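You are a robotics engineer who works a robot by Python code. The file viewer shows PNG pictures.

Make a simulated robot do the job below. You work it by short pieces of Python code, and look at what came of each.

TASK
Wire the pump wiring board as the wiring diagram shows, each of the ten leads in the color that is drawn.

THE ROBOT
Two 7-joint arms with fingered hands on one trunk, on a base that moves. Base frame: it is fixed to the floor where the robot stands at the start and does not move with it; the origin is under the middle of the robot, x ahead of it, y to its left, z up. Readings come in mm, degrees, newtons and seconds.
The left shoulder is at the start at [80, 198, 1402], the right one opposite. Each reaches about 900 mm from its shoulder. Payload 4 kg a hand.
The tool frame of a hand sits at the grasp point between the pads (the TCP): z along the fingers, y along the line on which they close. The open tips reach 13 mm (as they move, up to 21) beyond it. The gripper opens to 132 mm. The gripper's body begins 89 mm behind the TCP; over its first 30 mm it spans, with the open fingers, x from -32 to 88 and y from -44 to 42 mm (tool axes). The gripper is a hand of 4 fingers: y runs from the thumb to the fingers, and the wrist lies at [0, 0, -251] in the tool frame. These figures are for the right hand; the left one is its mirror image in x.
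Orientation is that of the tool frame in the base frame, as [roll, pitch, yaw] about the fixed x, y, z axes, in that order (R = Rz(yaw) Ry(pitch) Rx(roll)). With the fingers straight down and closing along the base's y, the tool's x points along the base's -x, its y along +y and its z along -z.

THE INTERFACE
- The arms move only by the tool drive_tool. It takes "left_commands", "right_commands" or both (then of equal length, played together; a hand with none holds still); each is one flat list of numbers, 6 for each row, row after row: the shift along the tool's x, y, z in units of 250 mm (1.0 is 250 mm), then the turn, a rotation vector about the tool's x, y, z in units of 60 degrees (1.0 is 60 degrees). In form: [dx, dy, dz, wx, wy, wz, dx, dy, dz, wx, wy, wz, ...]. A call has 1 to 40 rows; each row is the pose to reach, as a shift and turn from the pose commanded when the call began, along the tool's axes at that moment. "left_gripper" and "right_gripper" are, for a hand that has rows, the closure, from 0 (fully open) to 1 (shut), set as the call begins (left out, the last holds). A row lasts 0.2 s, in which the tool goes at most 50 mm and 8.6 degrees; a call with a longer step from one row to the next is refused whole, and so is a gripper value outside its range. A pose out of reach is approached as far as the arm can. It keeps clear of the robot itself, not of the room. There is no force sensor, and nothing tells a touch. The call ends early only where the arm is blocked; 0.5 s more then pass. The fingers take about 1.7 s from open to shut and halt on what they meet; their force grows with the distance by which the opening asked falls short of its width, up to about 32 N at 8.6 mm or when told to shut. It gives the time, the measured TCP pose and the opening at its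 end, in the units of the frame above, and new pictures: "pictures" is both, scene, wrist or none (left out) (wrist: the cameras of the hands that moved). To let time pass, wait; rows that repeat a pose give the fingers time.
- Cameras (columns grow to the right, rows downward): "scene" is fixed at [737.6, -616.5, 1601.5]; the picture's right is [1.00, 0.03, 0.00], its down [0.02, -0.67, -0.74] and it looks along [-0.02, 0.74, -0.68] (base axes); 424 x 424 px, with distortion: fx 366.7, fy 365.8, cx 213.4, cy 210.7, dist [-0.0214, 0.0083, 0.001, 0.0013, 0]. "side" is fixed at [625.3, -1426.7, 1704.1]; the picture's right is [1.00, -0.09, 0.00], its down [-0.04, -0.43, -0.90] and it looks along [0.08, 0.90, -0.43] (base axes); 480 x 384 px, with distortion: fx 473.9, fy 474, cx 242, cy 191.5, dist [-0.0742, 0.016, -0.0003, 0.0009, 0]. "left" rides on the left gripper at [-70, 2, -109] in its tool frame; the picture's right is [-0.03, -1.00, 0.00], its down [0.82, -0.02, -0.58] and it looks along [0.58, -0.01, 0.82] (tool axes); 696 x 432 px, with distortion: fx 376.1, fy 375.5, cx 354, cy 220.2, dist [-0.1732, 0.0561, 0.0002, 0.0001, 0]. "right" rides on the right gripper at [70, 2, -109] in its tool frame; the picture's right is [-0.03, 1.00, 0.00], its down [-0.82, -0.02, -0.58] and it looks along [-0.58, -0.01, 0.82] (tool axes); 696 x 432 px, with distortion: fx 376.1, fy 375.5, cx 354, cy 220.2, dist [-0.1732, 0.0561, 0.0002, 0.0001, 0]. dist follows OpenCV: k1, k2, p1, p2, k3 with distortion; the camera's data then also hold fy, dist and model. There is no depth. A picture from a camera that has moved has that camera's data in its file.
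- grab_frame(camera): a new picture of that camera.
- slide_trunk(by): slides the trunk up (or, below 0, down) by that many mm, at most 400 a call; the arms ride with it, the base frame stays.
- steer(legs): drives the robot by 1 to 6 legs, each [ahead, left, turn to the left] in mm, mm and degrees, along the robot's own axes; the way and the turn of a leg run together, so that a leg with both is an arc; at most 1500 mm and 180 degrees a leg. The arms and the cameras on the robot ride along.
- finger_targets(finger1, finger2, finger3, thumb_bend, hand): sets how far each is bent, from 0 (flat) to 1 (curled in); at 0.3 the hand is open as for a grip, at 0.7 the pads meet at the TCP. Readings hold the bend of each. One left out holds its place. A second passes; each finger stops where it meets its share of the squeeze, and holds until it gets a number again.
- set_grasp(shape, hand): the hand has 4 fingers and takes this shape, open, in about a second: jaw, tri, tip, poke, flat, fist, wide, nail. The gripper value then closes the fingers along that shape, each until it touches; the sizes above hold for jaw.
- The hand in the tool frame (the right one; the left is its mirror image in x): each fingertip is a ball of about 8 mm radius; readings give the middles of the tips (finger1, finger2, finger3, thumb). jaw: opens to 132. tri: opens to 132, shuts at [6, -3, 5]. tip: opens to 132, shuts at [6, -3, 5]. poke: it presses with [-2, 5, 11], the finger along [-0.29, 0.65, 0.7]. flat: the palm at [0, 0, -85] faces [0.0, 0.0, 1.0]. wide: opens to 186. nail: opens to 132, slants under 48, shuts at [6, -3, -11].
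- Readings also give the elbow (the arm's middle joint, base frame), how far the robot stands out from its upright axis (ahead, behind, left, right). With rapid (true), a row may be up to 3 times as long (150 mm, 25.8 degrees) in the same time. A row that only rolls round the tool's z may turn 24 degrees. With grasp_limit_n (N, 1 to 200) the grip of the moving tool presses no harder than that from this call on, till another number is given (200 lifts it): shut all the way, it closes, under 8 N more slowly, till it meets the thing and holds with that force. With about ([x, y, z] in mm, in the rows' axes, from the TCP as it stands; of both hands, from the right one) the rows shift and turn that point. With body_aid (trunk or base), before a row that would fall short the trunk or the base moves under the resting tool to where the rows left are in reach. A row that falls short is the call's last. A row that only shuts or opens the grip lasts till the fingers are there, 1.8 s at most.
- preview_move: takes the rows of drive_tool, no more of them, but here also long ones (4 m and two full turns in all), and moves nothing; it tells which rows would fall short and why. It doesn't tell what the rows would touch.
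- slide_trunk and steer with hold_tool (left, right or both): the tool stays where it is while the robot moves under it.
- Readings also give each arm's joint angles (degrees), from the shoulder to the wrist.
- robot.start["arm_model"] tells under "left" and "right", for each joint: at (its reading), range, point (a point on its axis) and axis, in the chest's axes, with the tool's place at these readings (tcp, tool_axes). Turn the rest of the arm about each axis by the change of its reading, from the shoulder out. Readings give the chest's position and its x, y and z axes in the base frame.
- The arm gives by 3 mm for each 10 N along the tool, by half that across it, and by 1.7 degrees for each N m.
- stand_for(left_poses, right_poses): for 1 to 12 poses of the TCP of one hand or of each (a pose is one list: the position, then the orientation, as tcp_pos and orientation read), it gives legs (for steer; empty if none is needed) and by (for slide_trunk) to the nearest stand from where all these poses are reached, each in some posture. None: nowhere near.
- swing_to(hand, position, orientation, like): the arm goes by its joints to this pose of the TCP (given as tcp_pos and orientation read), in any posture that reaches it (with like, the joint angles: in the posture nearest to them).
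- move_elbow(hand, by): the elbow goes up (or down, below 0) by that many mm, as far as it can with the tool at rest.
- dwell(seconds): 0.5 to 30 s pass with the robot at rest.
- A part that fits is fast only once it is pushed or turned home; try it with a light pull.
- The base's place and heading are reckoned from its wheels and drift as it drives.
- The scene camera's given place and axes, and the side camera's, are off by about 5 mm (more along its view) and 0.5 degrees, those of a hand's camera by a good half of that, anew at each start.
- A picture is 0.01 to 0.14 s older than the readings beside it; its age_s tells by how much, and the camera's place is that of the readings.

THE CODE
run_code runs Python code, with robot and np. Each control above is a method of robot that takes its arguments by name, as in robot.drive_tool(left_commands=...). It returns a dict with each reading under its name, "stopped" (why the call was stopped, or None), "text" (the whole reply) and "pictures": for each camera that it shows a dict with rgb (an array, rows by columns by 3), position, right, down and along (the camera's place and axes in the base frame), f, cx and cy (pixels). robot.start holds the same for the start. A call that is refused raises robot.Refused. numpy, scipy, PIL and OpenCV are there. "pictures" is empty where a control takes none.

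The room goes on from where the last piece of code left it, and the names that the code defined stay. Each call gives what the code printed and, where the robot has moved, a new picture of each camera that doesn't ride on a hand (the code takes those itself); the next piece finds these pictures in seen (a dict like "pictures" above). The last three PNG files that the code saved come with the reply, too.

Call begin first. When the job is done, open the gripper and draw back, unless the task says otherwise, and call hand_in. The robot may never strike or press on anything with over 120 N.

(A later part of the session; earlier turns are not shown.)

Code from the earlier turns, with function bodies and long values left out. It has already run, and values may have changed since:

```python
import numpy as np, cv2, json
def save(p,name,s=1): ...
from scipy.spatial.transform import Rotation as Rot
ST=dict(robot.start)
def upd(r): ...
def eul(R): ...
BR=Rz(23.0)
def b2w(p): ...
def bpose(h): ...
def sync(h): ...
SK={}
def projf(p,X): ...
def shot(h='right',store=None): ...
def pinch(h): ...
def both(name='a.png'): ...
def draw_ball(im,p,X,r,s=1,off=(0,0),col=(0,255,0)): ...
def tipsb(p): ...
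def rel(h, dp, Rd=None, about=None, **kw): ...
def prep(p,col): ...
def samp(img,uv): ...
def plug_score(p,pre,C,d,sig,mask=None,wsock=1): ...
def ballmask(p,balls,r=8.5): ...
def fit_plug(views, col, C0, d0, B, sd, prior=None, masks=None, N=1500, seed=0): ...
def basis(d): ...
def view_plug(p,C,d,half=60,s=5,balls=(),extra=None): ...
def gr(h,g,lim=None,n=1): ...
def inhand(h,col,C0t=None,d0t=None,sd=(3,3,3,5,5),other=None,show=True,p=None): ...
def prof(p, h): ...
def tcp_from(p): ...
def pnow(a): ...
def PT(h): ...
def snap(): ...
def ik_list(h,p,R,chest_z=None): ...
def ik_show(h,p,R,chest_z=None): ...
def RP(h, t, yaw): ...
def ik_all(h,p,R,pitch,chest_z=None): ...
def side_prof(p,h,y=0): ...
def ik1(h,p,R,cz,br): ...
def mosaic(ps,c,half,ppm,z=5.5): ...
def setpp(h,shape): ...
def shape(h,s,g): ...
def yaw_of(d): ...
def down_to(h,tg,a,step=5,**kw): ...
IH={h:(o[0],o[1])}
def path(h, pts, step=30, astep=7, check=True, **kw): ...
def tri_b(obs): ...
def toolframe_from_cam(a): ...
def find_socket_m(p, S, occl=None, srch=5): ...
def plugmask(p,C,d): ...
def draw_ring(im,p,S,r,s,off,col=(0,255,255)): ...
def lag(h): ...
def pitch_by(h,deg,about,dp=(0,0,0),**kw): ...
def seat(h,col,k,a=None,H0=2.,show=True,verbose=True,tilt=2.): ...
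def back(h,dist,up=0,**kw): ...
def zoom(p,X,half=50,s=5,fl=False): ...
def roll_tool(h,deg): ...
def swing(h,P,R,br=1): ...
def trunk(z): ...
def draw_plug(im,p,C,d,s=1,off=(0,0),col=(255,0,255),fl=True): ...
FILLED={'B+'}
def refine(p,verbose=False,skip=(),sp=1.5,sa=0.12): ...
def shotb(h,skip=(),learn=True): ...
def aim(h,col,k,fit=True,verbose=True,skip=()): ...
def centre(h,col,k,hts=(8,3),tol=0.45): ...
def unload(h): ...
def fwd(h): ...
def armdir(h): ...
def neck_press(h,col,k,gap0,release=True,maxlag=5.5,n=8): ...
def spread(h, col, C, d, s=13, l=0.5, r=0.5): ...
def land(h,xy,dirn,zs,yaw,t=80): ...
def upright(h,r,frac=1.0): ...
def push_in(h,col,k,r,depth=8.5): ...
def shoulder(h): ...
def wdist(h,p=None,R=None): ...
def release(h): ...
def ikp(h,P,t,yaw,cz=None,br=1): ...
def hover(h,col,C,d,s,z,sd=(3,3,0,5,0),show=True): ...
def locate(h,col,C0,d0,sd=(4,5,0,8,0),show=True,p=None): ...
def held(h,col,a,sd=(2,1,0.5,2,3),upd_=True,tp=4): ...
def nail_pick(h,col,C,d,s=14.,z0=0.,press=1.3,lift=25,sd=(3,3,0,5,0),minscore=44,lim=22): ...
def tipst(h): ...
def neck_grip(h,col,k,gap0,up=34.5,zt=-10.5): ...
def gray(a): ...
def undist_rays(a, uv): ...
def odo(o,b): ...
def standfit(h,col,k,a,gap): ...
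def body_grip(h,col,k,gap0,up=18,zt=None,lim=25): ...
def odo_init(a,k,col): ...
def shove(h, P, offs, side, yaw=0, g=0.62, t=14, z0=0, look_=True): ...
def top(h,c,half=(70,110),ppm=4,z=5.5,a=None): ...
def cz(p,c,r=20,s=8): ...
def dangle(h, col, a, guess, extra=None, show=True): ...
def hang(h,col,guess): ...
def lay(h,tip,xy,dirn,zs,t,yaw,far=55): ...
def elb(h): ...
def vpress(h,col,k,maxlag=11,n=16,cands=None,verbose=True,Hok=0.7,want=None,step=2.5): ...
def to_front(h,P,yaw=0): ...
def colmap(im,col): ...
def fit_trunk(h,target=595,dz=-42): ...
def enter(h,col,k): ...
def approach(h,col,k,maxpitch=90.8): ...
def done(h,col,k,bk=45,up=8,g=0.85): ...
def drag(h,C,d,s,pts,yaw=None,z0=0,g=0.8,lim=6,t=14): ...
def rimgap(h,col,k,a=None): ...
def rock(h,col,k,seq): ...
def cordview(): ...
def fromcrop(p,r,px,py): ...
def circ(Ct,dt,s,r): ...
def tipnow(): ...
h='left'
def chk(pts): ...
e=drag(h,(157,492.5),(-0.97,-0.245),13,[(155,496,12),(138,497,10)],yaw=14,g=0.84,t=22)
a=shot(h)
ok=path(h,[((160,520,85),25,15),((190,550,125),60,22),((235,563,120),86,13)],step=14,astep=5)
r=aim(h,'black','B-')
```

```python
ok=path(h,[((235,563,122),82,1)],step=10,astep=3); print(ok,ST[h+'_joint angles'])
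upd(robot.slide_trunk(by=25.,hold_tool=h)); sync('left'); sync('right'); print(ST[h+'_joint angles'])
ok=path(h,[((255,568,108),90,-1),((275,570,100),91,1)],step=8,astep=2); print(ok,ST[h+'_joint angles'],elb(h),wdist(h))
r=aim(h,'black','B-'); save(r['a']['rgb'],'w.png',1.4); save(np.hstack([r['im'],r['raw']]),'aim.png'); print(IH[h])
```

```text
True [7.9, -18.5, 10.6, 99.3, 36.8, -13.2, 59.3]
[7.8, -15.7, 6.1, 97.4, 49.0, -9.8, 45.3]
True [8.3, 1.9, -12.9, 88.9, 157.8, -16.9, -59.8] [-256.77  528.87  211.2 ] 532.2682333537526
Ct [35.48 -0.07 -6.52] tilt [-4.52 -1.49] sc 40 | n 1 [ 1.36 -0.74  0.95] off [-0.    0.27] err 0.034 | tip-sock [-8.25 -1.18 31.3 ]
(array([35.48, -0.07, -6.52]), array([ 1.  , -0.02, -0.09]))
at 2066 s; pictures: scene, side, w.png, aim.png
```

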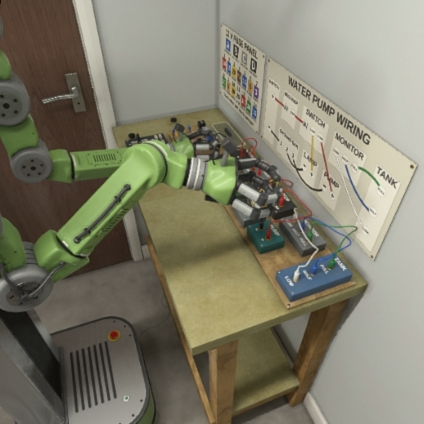

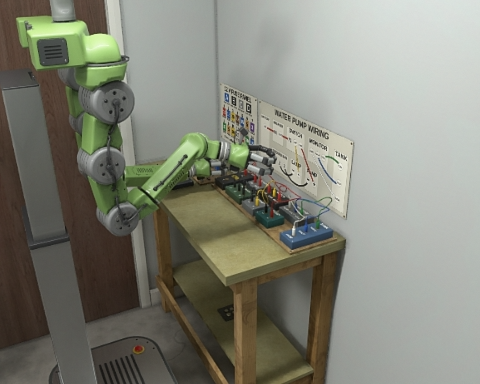

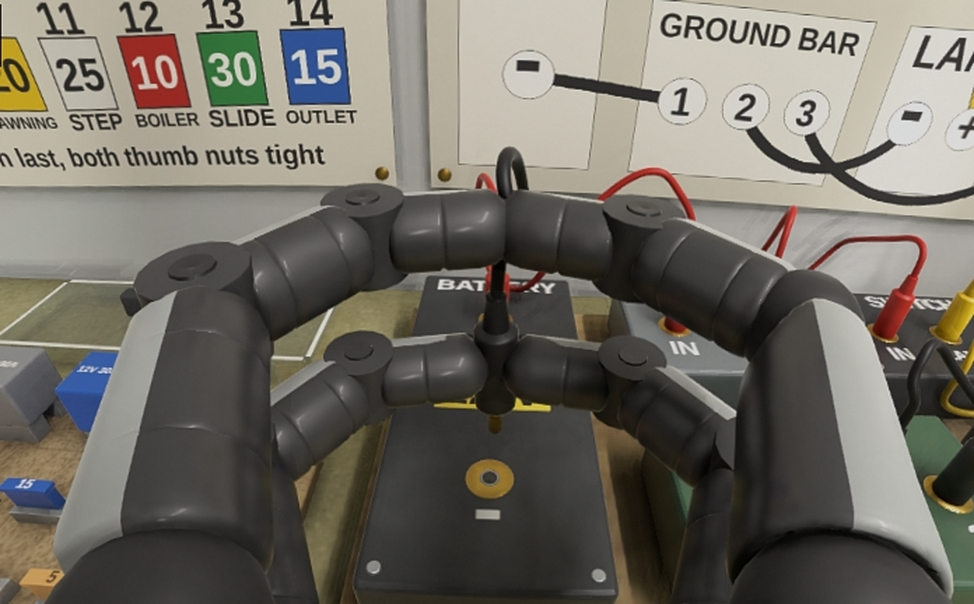

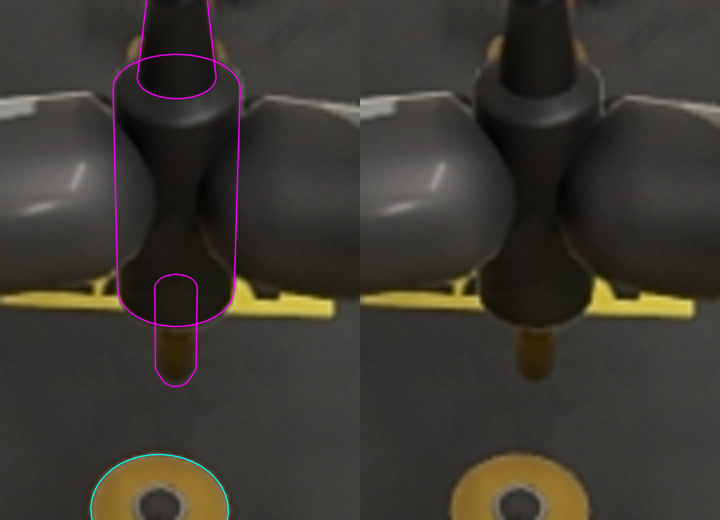

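```python
ok=path(h,[((255,566,135),88,2)],step=8,astep=2); print(ok,ST[h+'_joint angles'])
```

```text
True [7.3, -6.7, -5.2, 98.3, 115.8, -6.0, -23.2]
at 2068 s; pictures: scene, side
```

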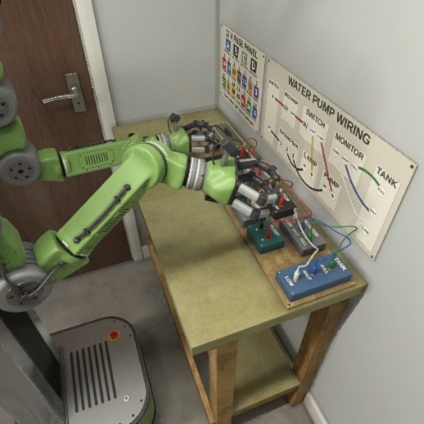

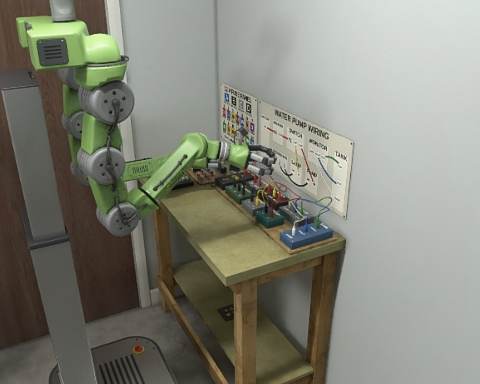

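```python
R=RP(h,90,3); p=np.array([255,566,135.])-R@PT(h)
try:
    r=upd(robot.swing_to(hand=h,position=[float(x) for x in b2w(p)],orientation=[float(x) for x in eul(BR@R)],like=[7.,-6.,-6.,97.,-35.,9.,128.])); sync(h); sync('right')
    print(r['stopped'],ST[h+'_joint angles'],pinch(h),elb(h))
except robot.Refused as e: print('refused',e)
a=shot(h); save(a['rgb'],'w.png',1.3)
```

```text
solution.py:74: UserWarning: Gimbal lock detected. Setting third angle to zero since it is not possible to uniquely determine all angles.
refused it found no way there; nothing moved
at 2071 s; pictures: scene, side, w.png
```

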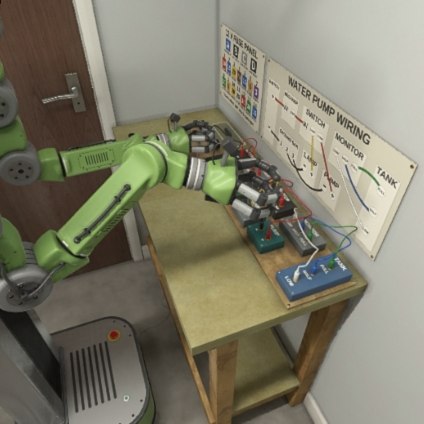

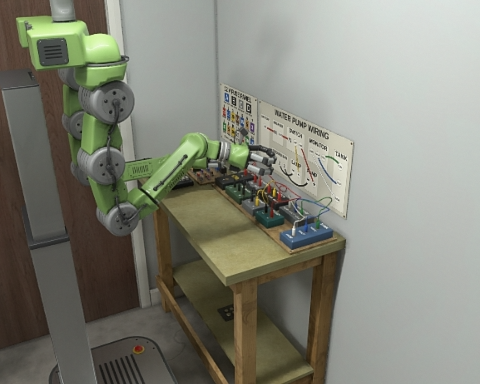

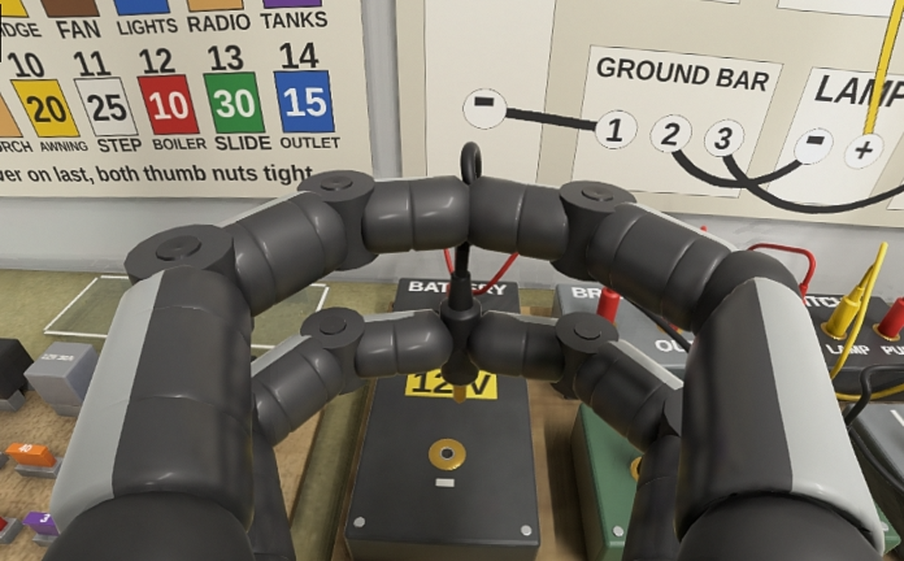

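```python
ok=path(h,[((255,566,140),81,2),((255,566,140),81,4.8)],step=8,astep=2); print(ok,ST[h+'_joint angles'])
j=ST[h+'_joint angles']; lat=-j[5]*np.sin(np.radians(j[4])); yw=4.8+lat/1.92; print(lat,yw)
ok=path(h,[((255,566,140),81,yw)],step=8,astep=2); print(ok,ST[h+'_joint angles'])
```

```text
True [4.6, -38.7, 61.5, 57.4, 60.9, 1.3, 29.0]
-1.1359038899461047 4.20838339065307
True [5.3, -37.1, 56.0, 62.7, 60.8, -0.6, 29.2]
at 2078 s; pictures: scene, side
```

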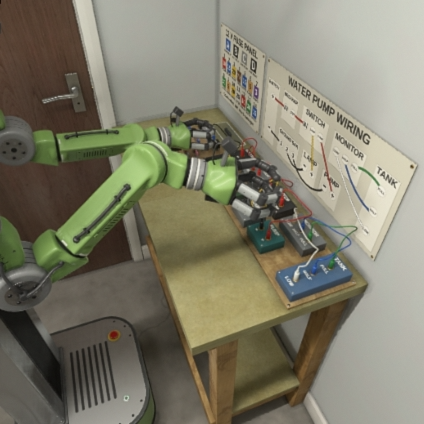

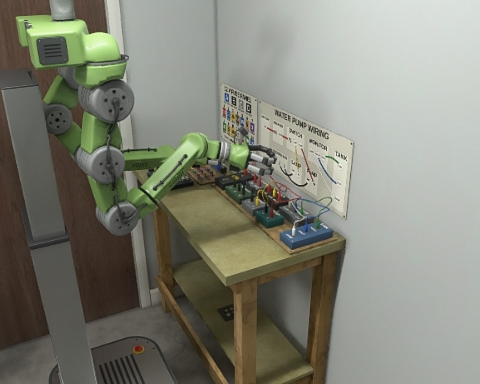

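```python
ok=path(h,[((256,566,132),86,8)],step=8,astep=4); print(ok,ST[h+'_joint angles'],elb(h))
ok=path(h,[((262,568,115),90.5,7)],step=8,astep=3); print(ok,ST[h+'_joint angles'],elb(h),wdist(h))
```

```text
True [2.0, -26.8, 36.4, 71.9, 55.3, 9.3, 30.6] [-278.37  526.09  248.7 ]
True [2.9, -9.8, 4.5, 85.0, 20.4, 13.6, 63.2] [-272.98  528.04  219.1 ] 513.6765398221066
at 2084 s; pictures: scene, side
```

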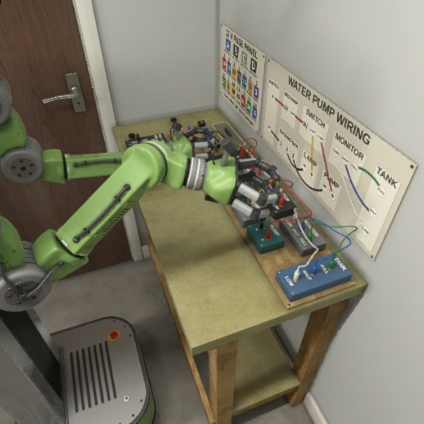

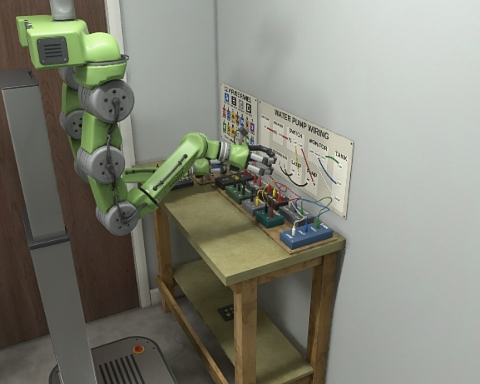

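```python
IH[h]=(np.array([35.4,-0.05,-6.7]),np.array([0.994,-0.02,-0.105]))
r=aim(h,'black','B-',fit=False,verbose=False)
R=bpose(h)[1]; f=R[:,2]*[1,1,0]; f/=np.linalg.norm(f); l=np.cross([0,0,1],f); rv=np.cross(r['d'],[0,0,-1.])
rel(h,[0,0,0],Rot.from_rotvec(-l*np.radians(0.6)+f*(rv@f)*0.6).as_matrix(),about=IH[h][0]+12*IH[h][1]); r=aim(h,'black','B-',fit=False)
rel(h,r['S']+[0,0,18]-r['tip'],step=8); r=aim(h,'black','B-',fit=False); im0=r['im']
rel(h,r['S']+[0,0,7]-r['tip'],step=6); r=aim(h,'black','B-',fit=False)
save(r['a']['rgb'],'w.png',1.3); save(np.hstack([im0,r['im'],r['raw']]),'aim.png'); print(ST[h+'_joint angles'],elb(h),wdist(h))
```

```text
Ct [35.4  -0.05 -6.7 ] tilt [-4.93 -1.25] sc 0 | n 1 [ 1.36 -0.74  0.95] off [ 1.24 -0.18] err 0.035 | tip-sock [-20.83  -4.88  46.34]
Ct [35.4  -0.05 -6.7 ] tilt [-4.98 -1.23] sc 0 | n 1 [ 1.36 -0.74  0.95] off [0.04 0.3 ] err 0.036 | tip-sock [-0.42  1.24 17.47]
Ct [35.4  -0.05 -6.7 ] tilt [-5.01 -1.21] sc 0 | n 1 [ 1.36 -0.74  0.95] off [-0.21 -0.41] err 0.026 | tip-sock [ 0.74 -0.72  6.21]
[3.4, -0.9, -0.7, 73.3, 6.8, 23.0, 71.7] [-237.21  526.32  220.1 ] 559.1714996652778
at 2091 s; pictures: scene, side, w.png, aim.png
```

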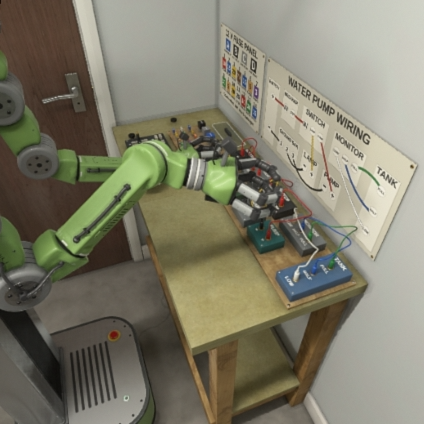

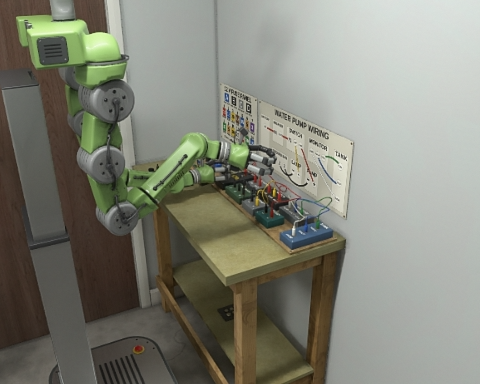

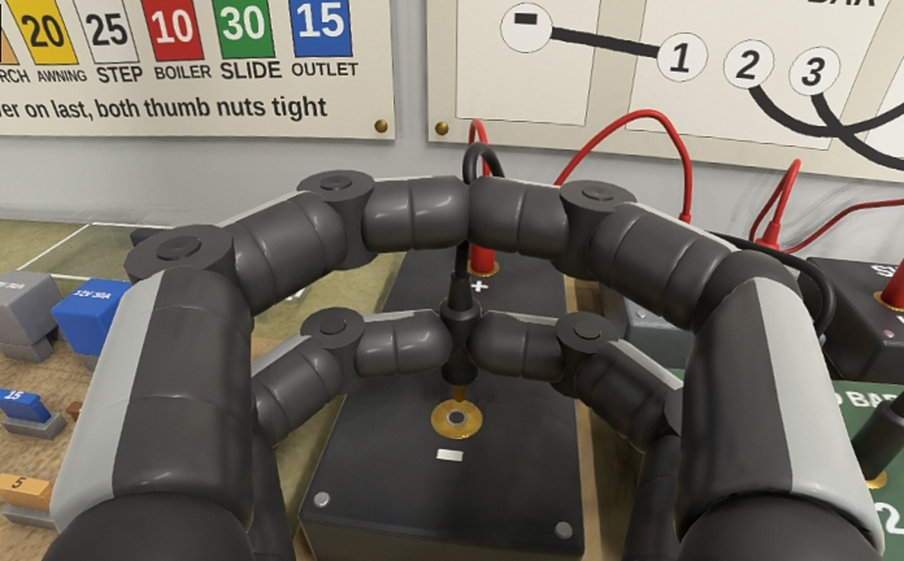

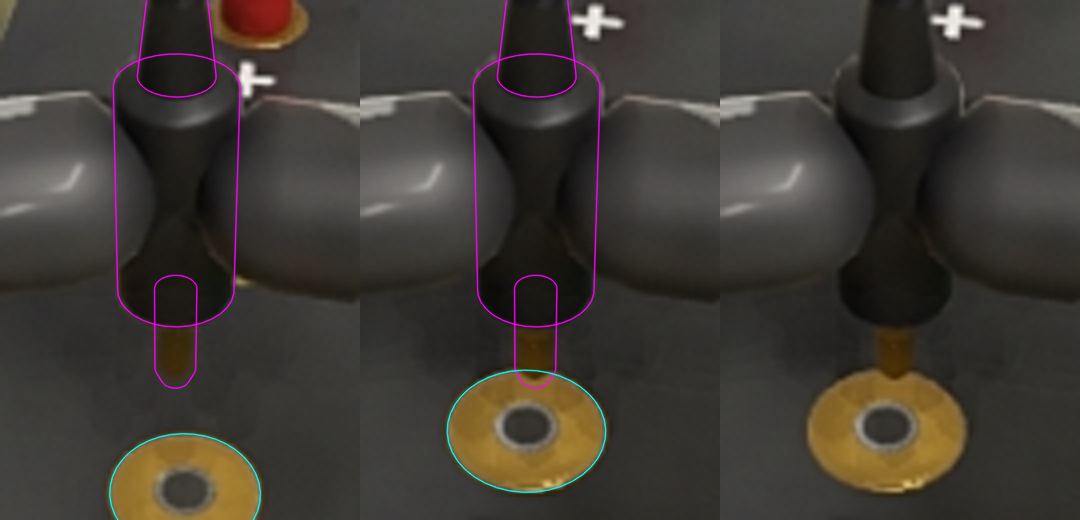

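```python
H=enter(h,'black','B-'); print(H)
```

```text
Ct [35.4  -0.05 -6.7 ] tilt [-5.02 -1.15] sc 0 | n 1 [ 1.36 -0.74  0.95] off [-1.48 -0.02] err 0.028 | tip-sock [0.26 0.33 1.81]
lag [-0.77 -0.98  1.6 ] tip-sock [-0.49 -0.52 -1.62] [-1.36 -0.21 -3.43] H 9.4
after entry [-1.36 -0.21 -3.43]
9.378230354585167
at 2099 s; pictures: scene, side, push.png
```

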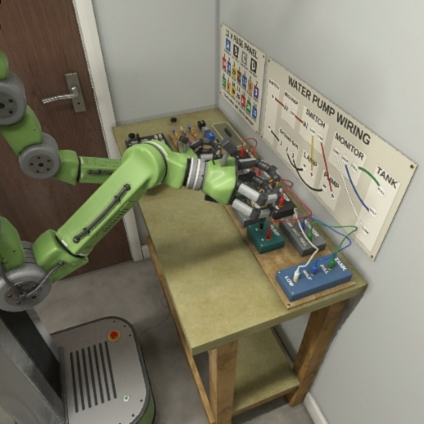

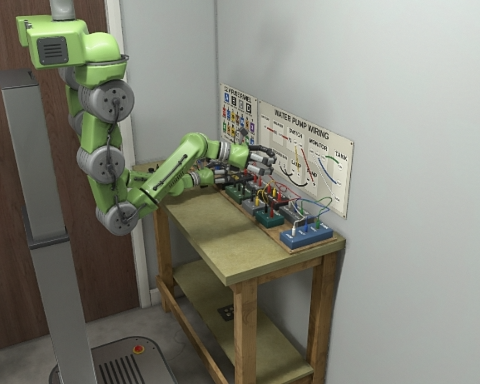

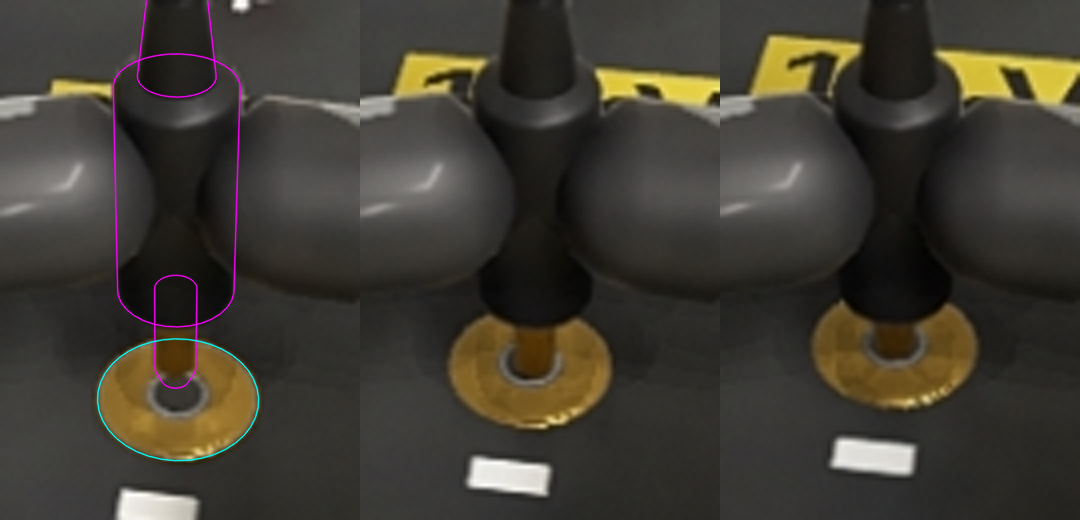

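```python
back(h,1.6,-1.5,step=1.0,tol=10)
vpress(h,'black','B-',Hok=1.2,g0=7.5,n=11)
```

```text
stand gap 8.5 lean [-0.45  0.1 ] sc 48 H0 8.3
down/load: 1.9/0.6(-0.0,-0.1)H6.5 2.9/2.1(0.0,-0.2)H5.8 3.6/3.9(0.1,-0.3)H5.1 4.4/5.6(-0.1,-0.2)H2.4 5.4/7.1(0.1,-0.2)H2.7 9.5/5.5(0.4,-0.2)H0.9 9.6/7.9(0.3,-0.1)H0.8 (97, 4)
at 2107 s; pictures: scene, side, w.png, press.png
```

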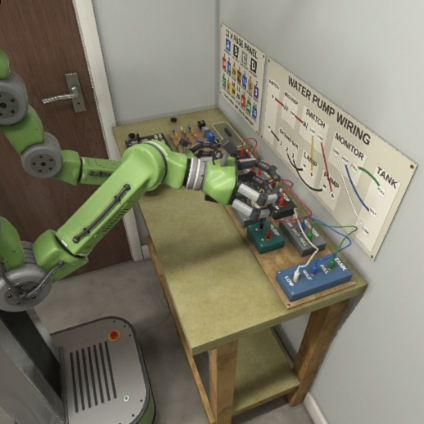

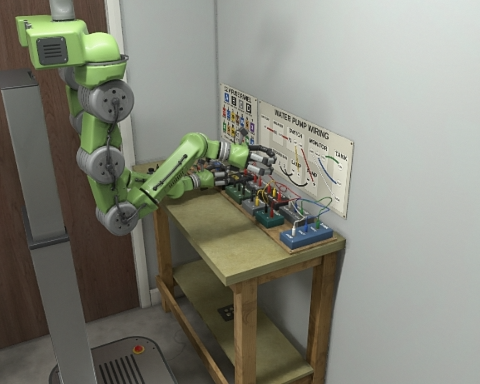

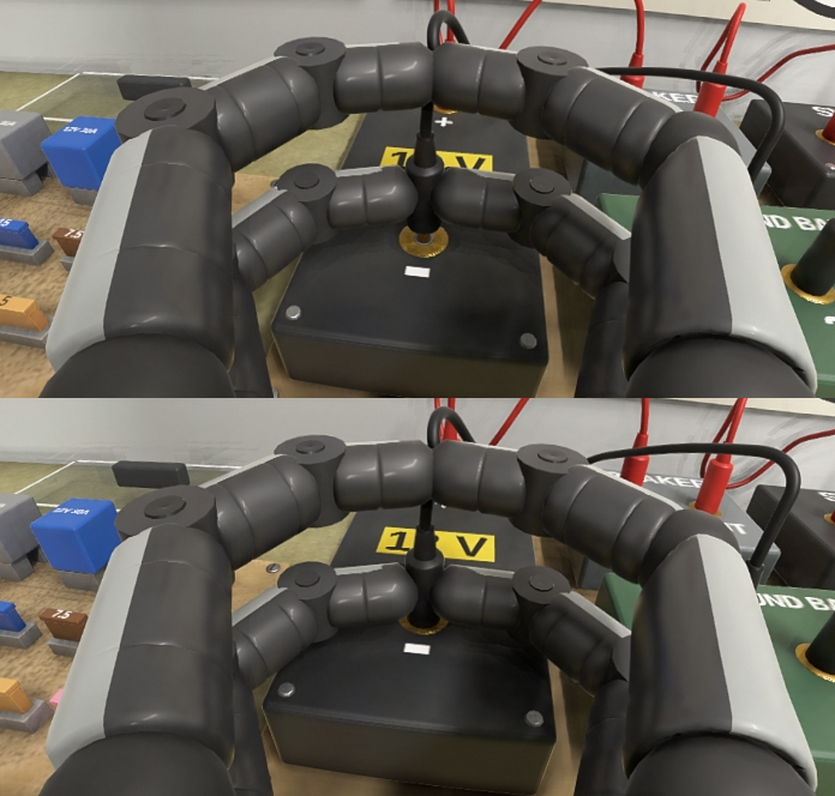

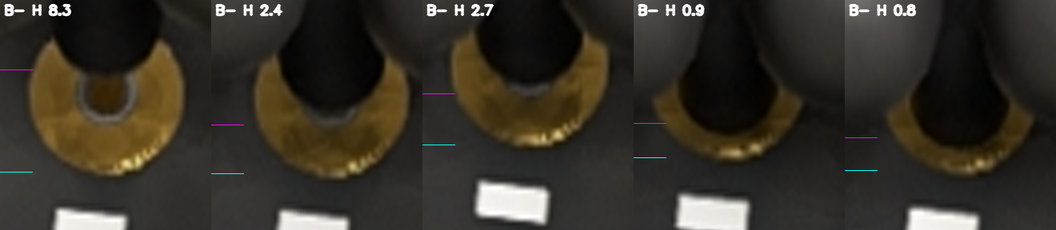

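```python
a=done(h,'black','B-',bk=55,up=10,g=0.85); save(a['rgb'],'w.png',1.4); print(sorted(FILLED),len(FILLED))
```

```text
B- after release H 1.2, from afar 1.5
['B+', 'B-', 'G1', 'G2', 'G3', 'KI', 'KO', 'L+', 'L-', 'MF', 'MH', 'ML', 'P+', 'P-', 'SI', 'SL', 'SP', 'TF', 'TH', 'TL'] 20
at 2110 s; pictures: scene, side, g.png, w.png
```

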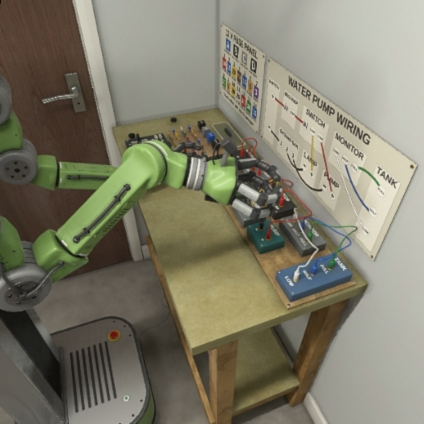

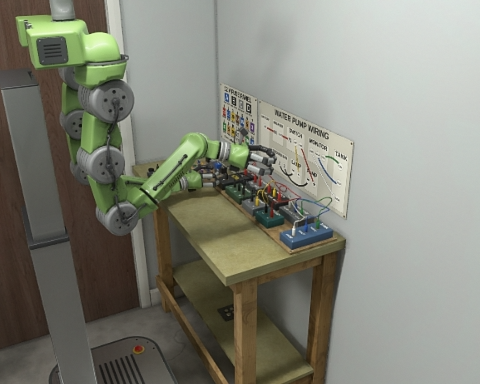

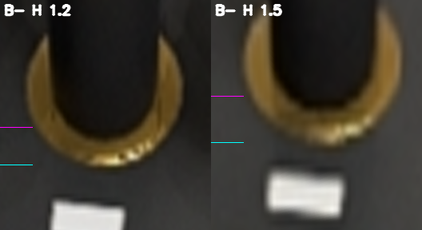

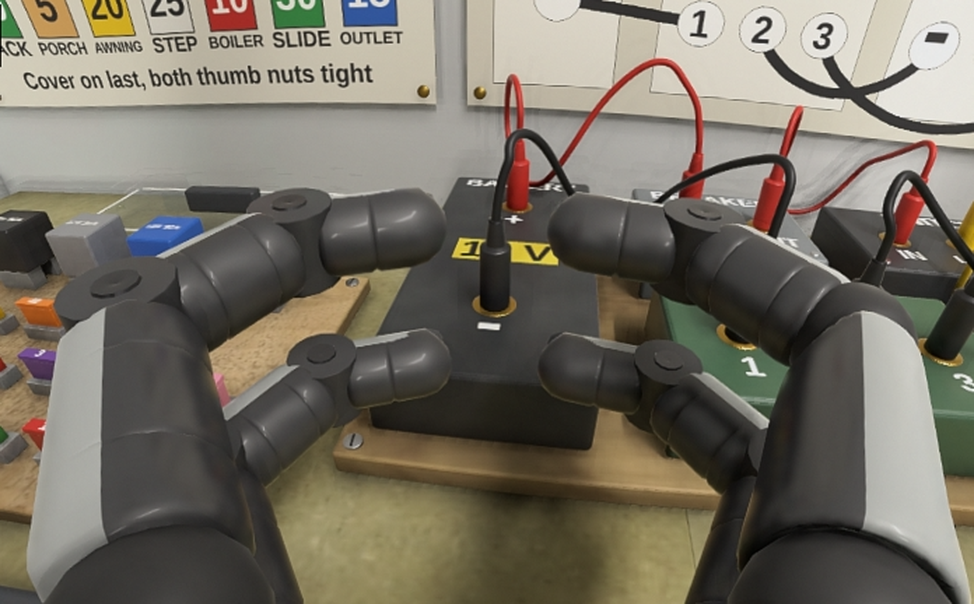

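```python
COL={'B+':'red','KI':'red','KO':'red','SI':'red','SP':'red','P+':'red','SL':'yellow','L+':'yellow','B-':'black','G1':'black','G2':'black','L-':'black','G3':'black','P-':'black','ML':'white','TL':'white','MH':'blue','TH':'blue','MF':'green','TF':'green'}
back(h,20,20,step=10); ok=path(h,[((200,530,165),88,-4)],step=15,astep=3); shape(h,'jaw',0.0)
print(ok,ST[h+'_joint angles'])
VIEWS=[]
def sheet(a,keys,name,r=26,f=5):
    ims=[]
    for k in keys:
        uv=np.ravel(projf(a,b2w(SK[k]+[0,0,8]))); x,y=int(round(uv[0])),int(round(uv[1]))
        pad=np.pad(a['rgb'],((60,60),(60,60),(0,0))); x=int(np.clip(x,-20,715))+60; y=int(np.clip(y,-20,450))+60
        im=cv2.resize(pad[y-r:y+r,x-r+5:x+r-5],None,fx=f,fy=f,interpolation=cv2.INTER_CUBIC); cv2.putText(im,k,(4,22),0,0.8,(255,0,255),2); ims.append(im)
    save(np.hstack(ims),name)
ok=path(h,[((270,500,175),80,-8)],step=15,astep=3); upd(robot.dwell(seconds=0.5)); a=shot(h); save(a['rgb'],'w.png',1.6); sheet(a,['B+','KI','KO','B-','G1','G2','G3'],'s1.png',r=26,f=5); print(ok,ST[h+'_joint angles'])
```

```text
True [5.8, -37.3, 34.4, 87.7, -73.6, 11.3, 157.3]
True [2.6, -50.4, 84.8, 43.6, -81.0, 11.7, 163.1]
at 2116 s; pictures: scene, side, w.png, s1.png
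```

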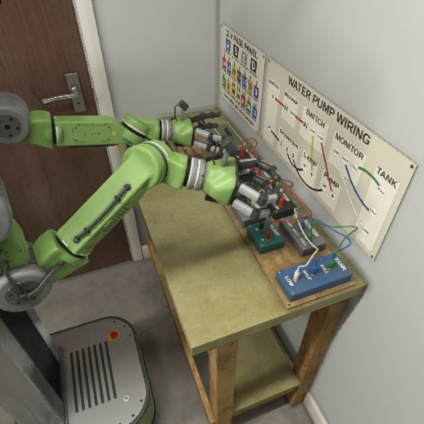

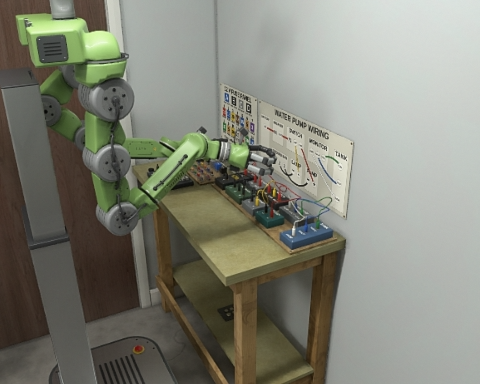

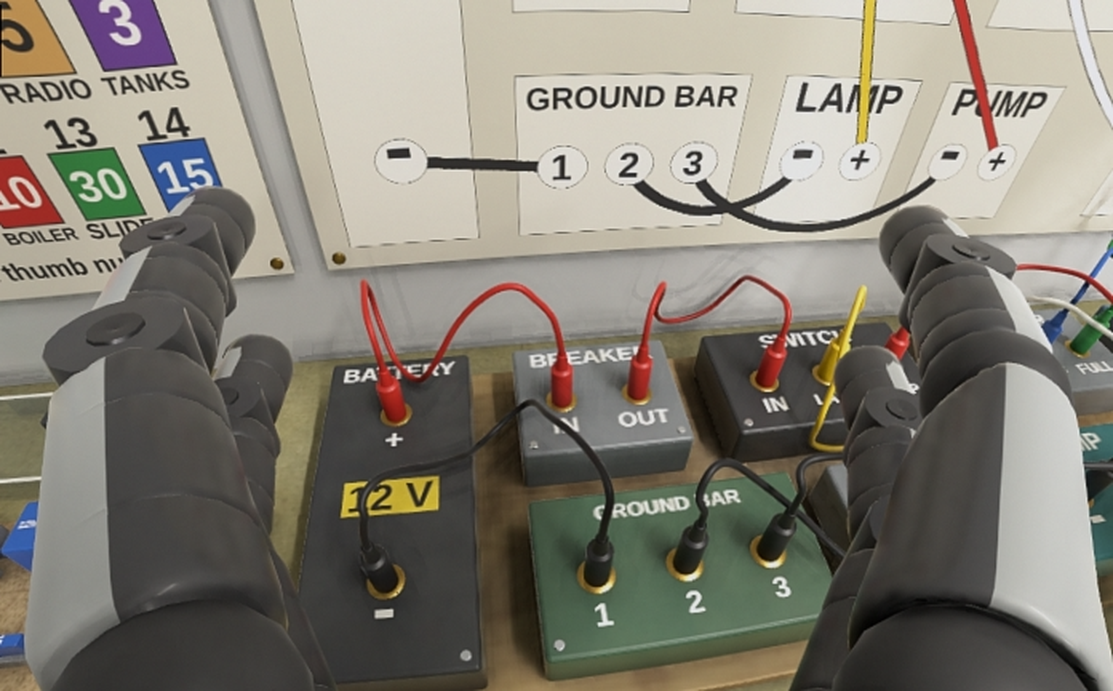

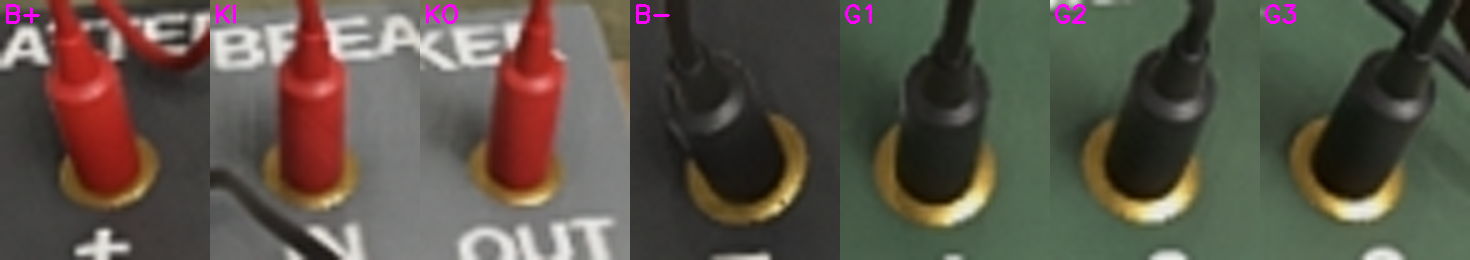

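```python
ok=path(h,[((225,540,200),90,0),((190,680,250),92,18)],step=25,astep=4); print(ok,ST[h+'_joint angles'],pinch(h))
h='right'; shape(h,'jaw',0.0); print(pinch(h),ST[h+'_joint angles'])
ok=path(h,[((230,220,230),76,-10),((275,310,185),76,-2)],step=25); upd(robot.dwell(seconds=0.5)); a=shot(h); print(ok,ST[h+'_joint angles'])
save(a['rgb'],'w.png',1.6); sheet(a,['SI','SL','SP','G3','L-','L+','P-'],'s1.png',r=26,f=5)
```

```text
NOREACH left hand would fall short: row 6, 7, 8, 9, 10, 11 (row 6: the arm would meet the robot's body; short by 20.0 mm and 2.0 degrees; another posture of the arm reaches the last pose; with body_aid the robot looks for a place from which the rows are in reach)
False [2.6, -50.4, 84.8, 43.6, -81.0, 11.7, 163.1] [269.85 499.53 175.32]
[216.54  85.7  282.72] [-10.7, -6.8, -2.0, 133.2, 124.5, 67.6, -77.4]
True [-33.1, 5.9, -7.5, 105.6, 114.0, 51.7, -51.5]
at 2122 s; pictures: scene, side, w.png, s1.png
```

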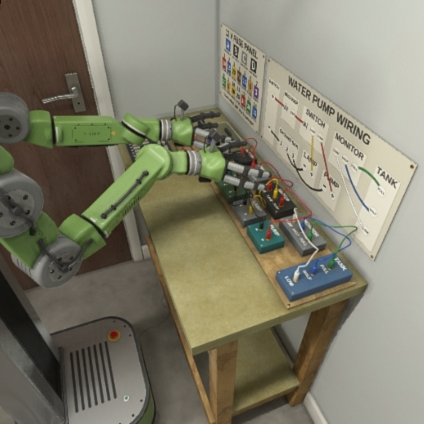

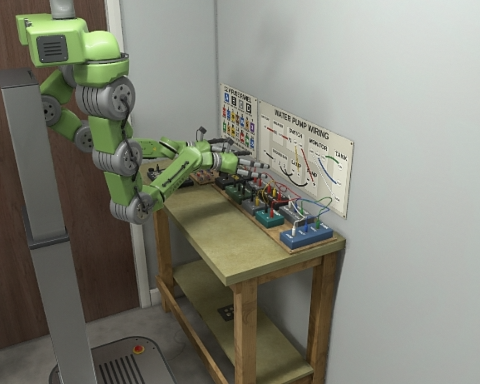

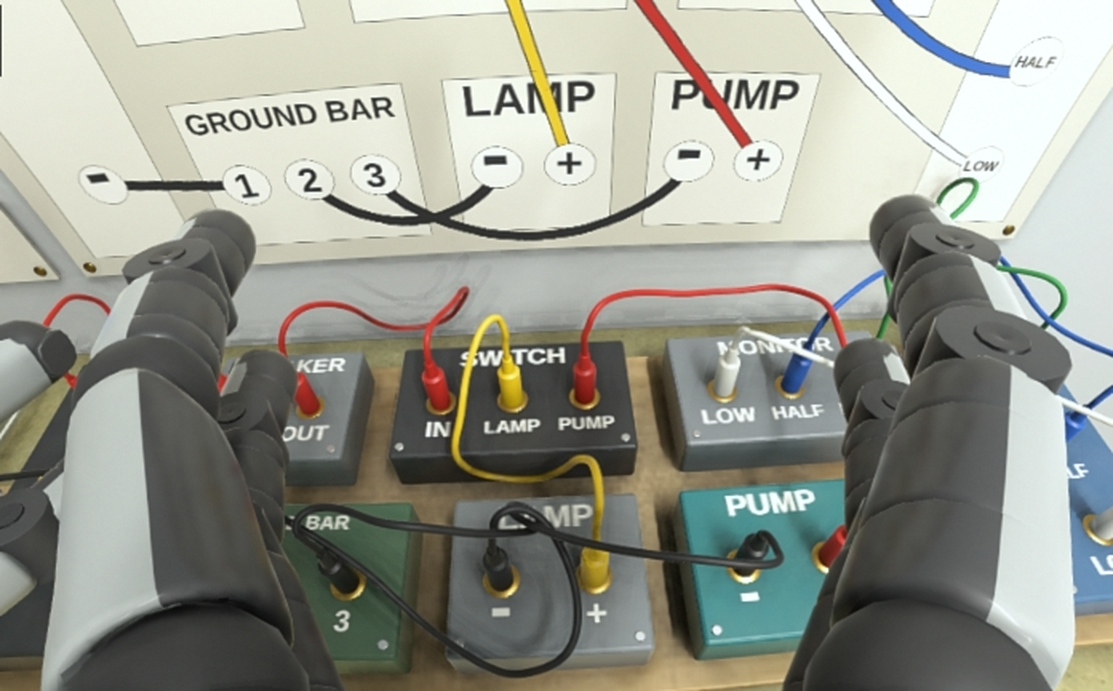

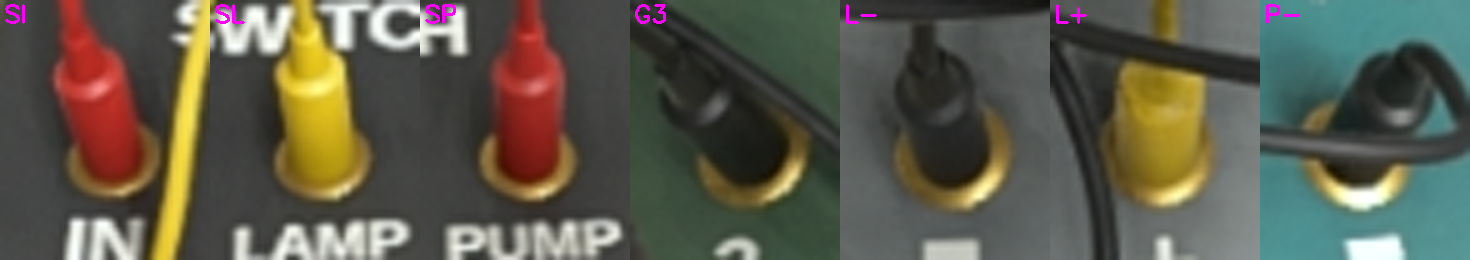

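```python
ok=path(h,[((262,230,205),76,-6),((262,150,205),74,-8)],step=25); upd(robot.dwell(seconds=0.5)); a=shot(h); print(ok,ST[h+'_joint angles'])
save(a['rgb'],'w.png',1.6); sheet(a,['P-','P+','ML','MH','MF','TF','TH','TL'],'s1.png',r=24,f=5); print({k:SK[k] for k in ['TF','TH','TL','MF']})
```

```text
True [-10.4, -5.4, -2.6, 117.9, 141.5, 46.0, -75.8]
{'TF': array([373.32,  50.3 ,  40.  ]), 'TH': array([324.29,  50.55,  40.  ]), 'TL': array([275.31,  50.77,  40.  ]), 'MF': array([373.63, 147.28,  40.  ])}
at 2124 s; pictures: scene, side, w.png, s1.png
```

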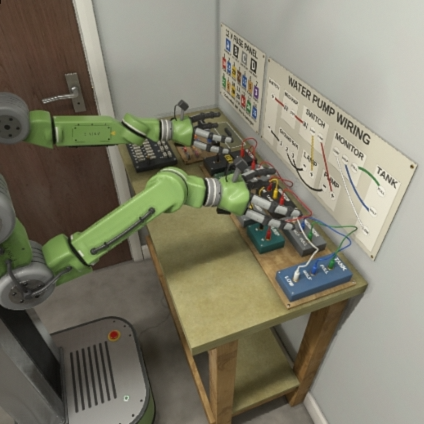

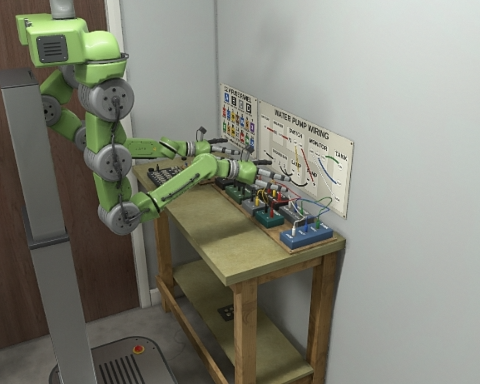

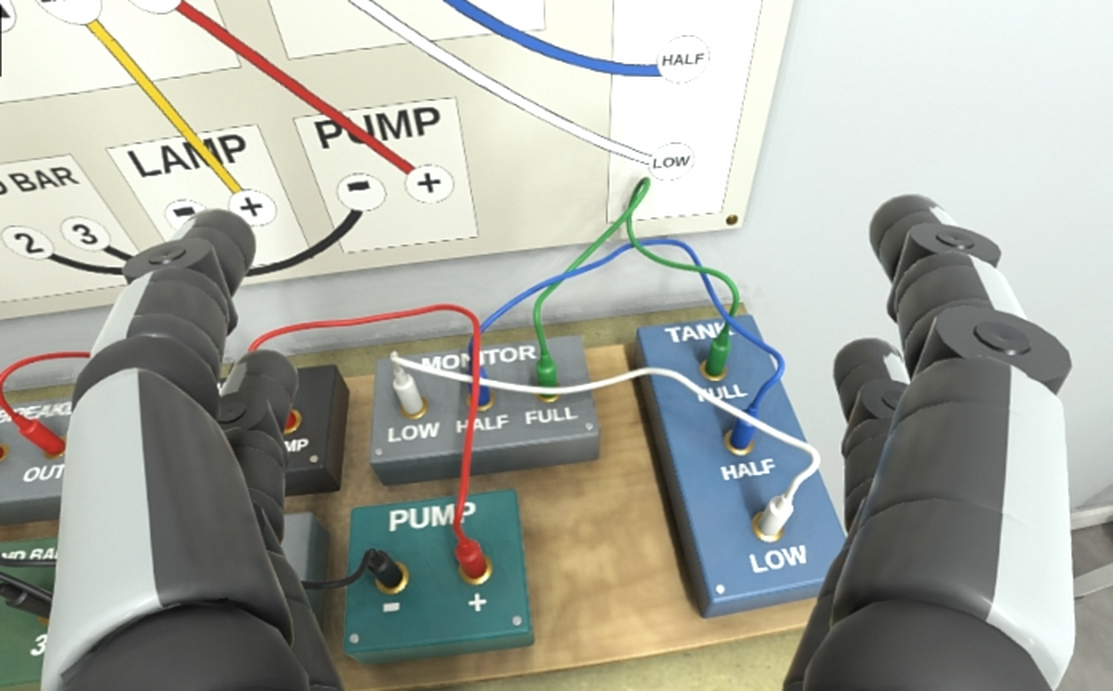

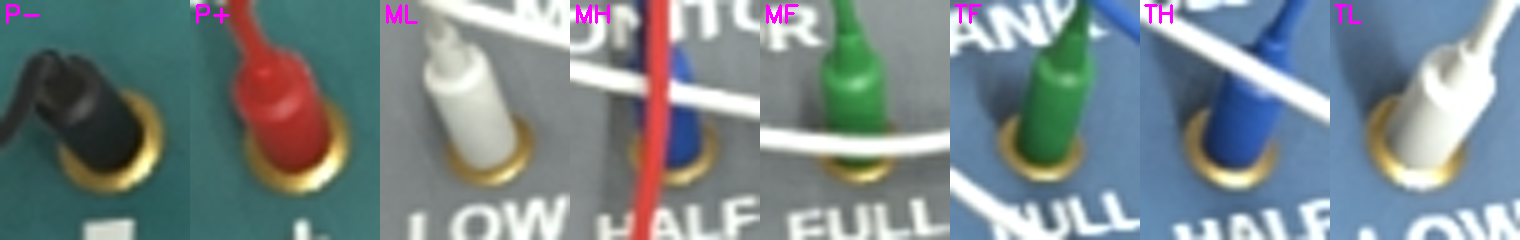

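```python
h='left'; print(elb(h))
for pts in ([((250,600,230),82,8),((230,720,280),80,22)],[((270,600,200),85,5),((250,720,260),88,22)],[((260,560,230),75,-8),((230,700,290),70,10)]):
    if chk(pts): ok=path(h,pts,step=25,astep=4); print('moved',ok); break
print(ST[h+'_joint angles'],pinch(h),elb(h))
```

```text
[-269.04  527.34  338.9 ]
NOREACH left hand would fall short: row 2, 3, 4, 5, 6, 7 (row 2: the arm would meet the robot's body; short by 18.0 mm and 3.0 degrees; another posture of the arm reaches the last pose; with body_aid the robot looks for a place from which the rows are in reach)
NOREACH left hand would fall short: row 2, 3, 4, 5, 6, 7 (row 2: the arm would meet the robot's body; short by 24.0 mm and 3.0 degrees; another posture of the arm reaches the last pose; with body_aid the robot looks for a place from which the rows are in reach)
NOREACH left hand would fall short: row 1, 2, 3, 4, 5, 6, 7 (row 1: the arm would meet the robot's body; short by 3.0 mm and 0.0 degrees; another posture of the arm reaches the last pose; with body_aid the robot looks for a place from which the rows are in reach)
[2.6, -50.4, 84.8, 43.7, -81.0, 11.7, 163.1] [270.1  500.71 175.91] [-269.04  527.34  338.9 ]
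at 2124 s; pictures: scene, side
```

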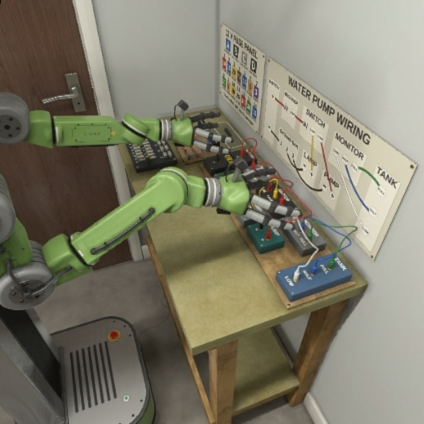

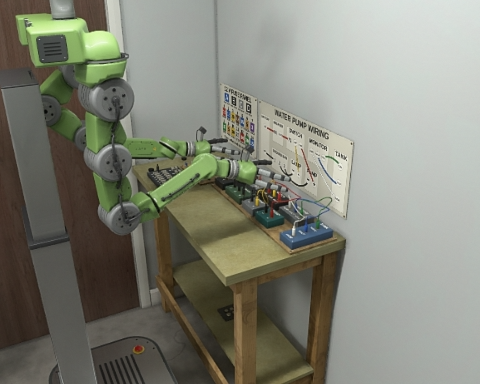

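```python
try:
    r=upd(robot.move_elbow(hand='left',by=-90)); sync('left'); sync('right'); print(r['stopped'],ST[h+'_joint angles'],pinch(h),elb(h))
except robot.Refused as e: print('refused',e)
for pts in ([((250,600,230),82,8),((230,720,280),80,22)],[((270,600,200),85,5),((250,720,260),88,22)],[((260,560,230),75,-8),((230,700,290),70,10)]):
    print(chk(pts))
```

```text
None [2.7, -50.6, 84.5, 45.0, -85.7, 11.6, 167.9] [269.04 500.5  175.51] [-271.21  524.03  331.3 ]
NOREACH left hand would fall short: row 2, 3, 4, 5, 6, 7 (row 2: the arm would meet the robot's body; short by 18.0 mm and 3.0 degrees; another posture of the arm reaches the last pose; with body_aid the robot looks for a place from which the rows are in reach)
False
NOREACH left hand would fall short: row 2, 3, 4, 5, 6, 7 (row 2: the arm would meet the robot's body; short by 24.0 mm and 3.0 degrees; another posture of the arm reaches the last pose; with body_aid the robot looks for a place from which the rows are in reach)
False
NOREACH left hand would fall short: row 1, 2, 3, 4, 5, 6, 7 (row 1: the arm would meet the robot's body; short by 4.0 mm and 0.0 degrees; another posture of the arm reaches the last pose; with body_aid the robot looks for a place from which the rows are in reach)
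False
at 2125 s; pictures: scene, side
```

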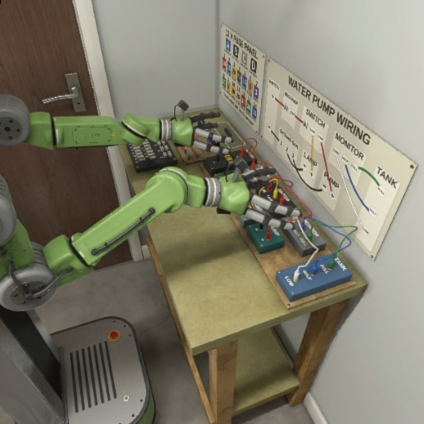

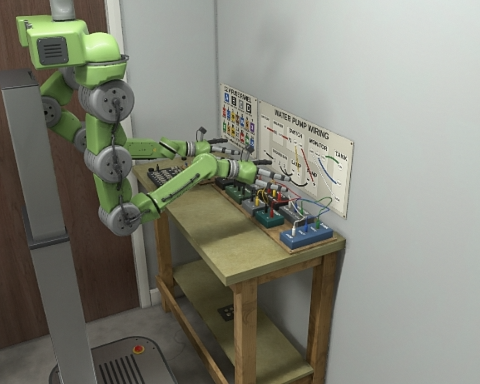

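```python
ok=path(h,[((245,505,185),93,-8)],step=15,astep=4); print(ok,ST[h+'_joint angles'],elb(h))
r=upd(robot.move_elbow(hand='left',by=-80)); sync('left'); sync('right'); print(r['stopped'],ST[h+'_joint angles'],pinch(h),elb(h))
for pts in ([((245,600,210),96,5),((225,700,250),98,18)],[((250,600,200),95,0),((240,680,230),97,8)]):
    if chk(pts): ok=path(h,pts,step=25,astep=4); print('moved',ok); break
print(ST[h+'_joint angles'],pinch(h),elb(h))
```

```text
True [3.9, -34.3, 38.7, 80.5, -58.2, 15.7, 140.1] [-313.19  521.86  253.  ]
None [4.0, -24.4, 19.0, 94.2, -71.7, 13.7, 155.1] [245.43 505.58 182.9 ] [-314.81  521.89  231.4 ]
moved True
[22.0, -27.8, 26.8, 97.3, -61.6, 4.4, 150.0] [224.5  699.58 253.4 ] [-307.39  509.94  237.1 ]
at 2129 s; pictures: scene, side
```

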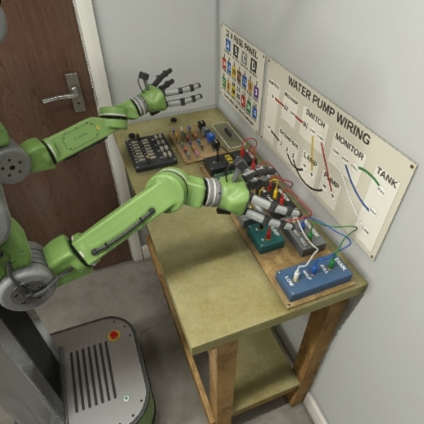

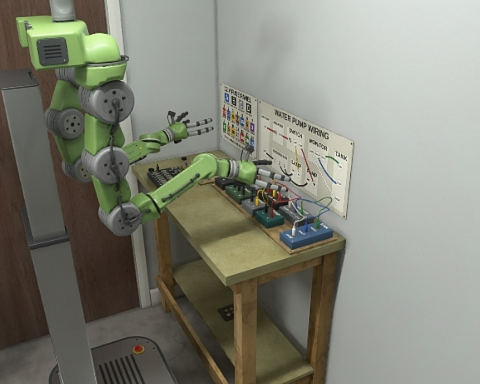

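```python
h='right'; LOW=[]
ok=path(h,[((190,135,200),78,-8),((190,125,72),84,-8)],step=25)
for v,yw in [(125,-8),(290,0),(470,8)]:
    ok=ok and path(h,[((190,v,72),84,yw)],step=25); upd(robot.dwell(seconds=0.5)); LOW.append(shot(h)); print(ok,ST[h+'_joint angles'])
save(np.vstack([a['rgb'][70:300] for a in LOW]),'w.png',1.7)
def sh2(pairs,r=20,f=6):
    ims=[]
    for i,k in pairs:
        a=LOW[i]; uv=np.ravel(projf(a,b2w(SK[k]+[0,0,9]))); x,y=int(round(uv[0]))+60,int(round(uv[1]))+60; pad=np.pad(a['rgb'],((60,60),(60,60),(0,0)))
        im=cv2.resize(pad[y-r:y+r,x-r+5:x+r-5],None,fx=f,fy=f,interpolation=cv2.INTER_CUBIC); cv2.putText(im,k,(4,22),0,0.8,(255,0,255),2); ims.append(im)
    return np.hstack(ims)
save(np.vstack([sh2([(0,'P+'),(0,'ML'),(0,'MH'),(0,'MF'),(0,'TF'),(0,'TH'),(0,'TL')]),sh2([(1,'L-'),(1,'L+'),(1,'P-'),(1,'SI'),(1,'SL'),(1,'SP'),(1,'ML')]),sh2([(2,'B+'),(2,'KI'),(2,'KO'),(2,'B-'),(2,'G1'),(2,'G2'),(2,'G3')])]),'s1.png')
```

```text
True [-9.1, -12.6, -12.9, 101.8, 61.2, 20.8, 21.3]
True [-38.3, -5.8, -10.9, 94.3, 72.0, 43.4, 1.4]
True [-56.4, 12.2, -9.6, 74.1, 71.4, 55.3, -1.9]
at 2138 s; pictures: scene, side, w.png, s1.png
```

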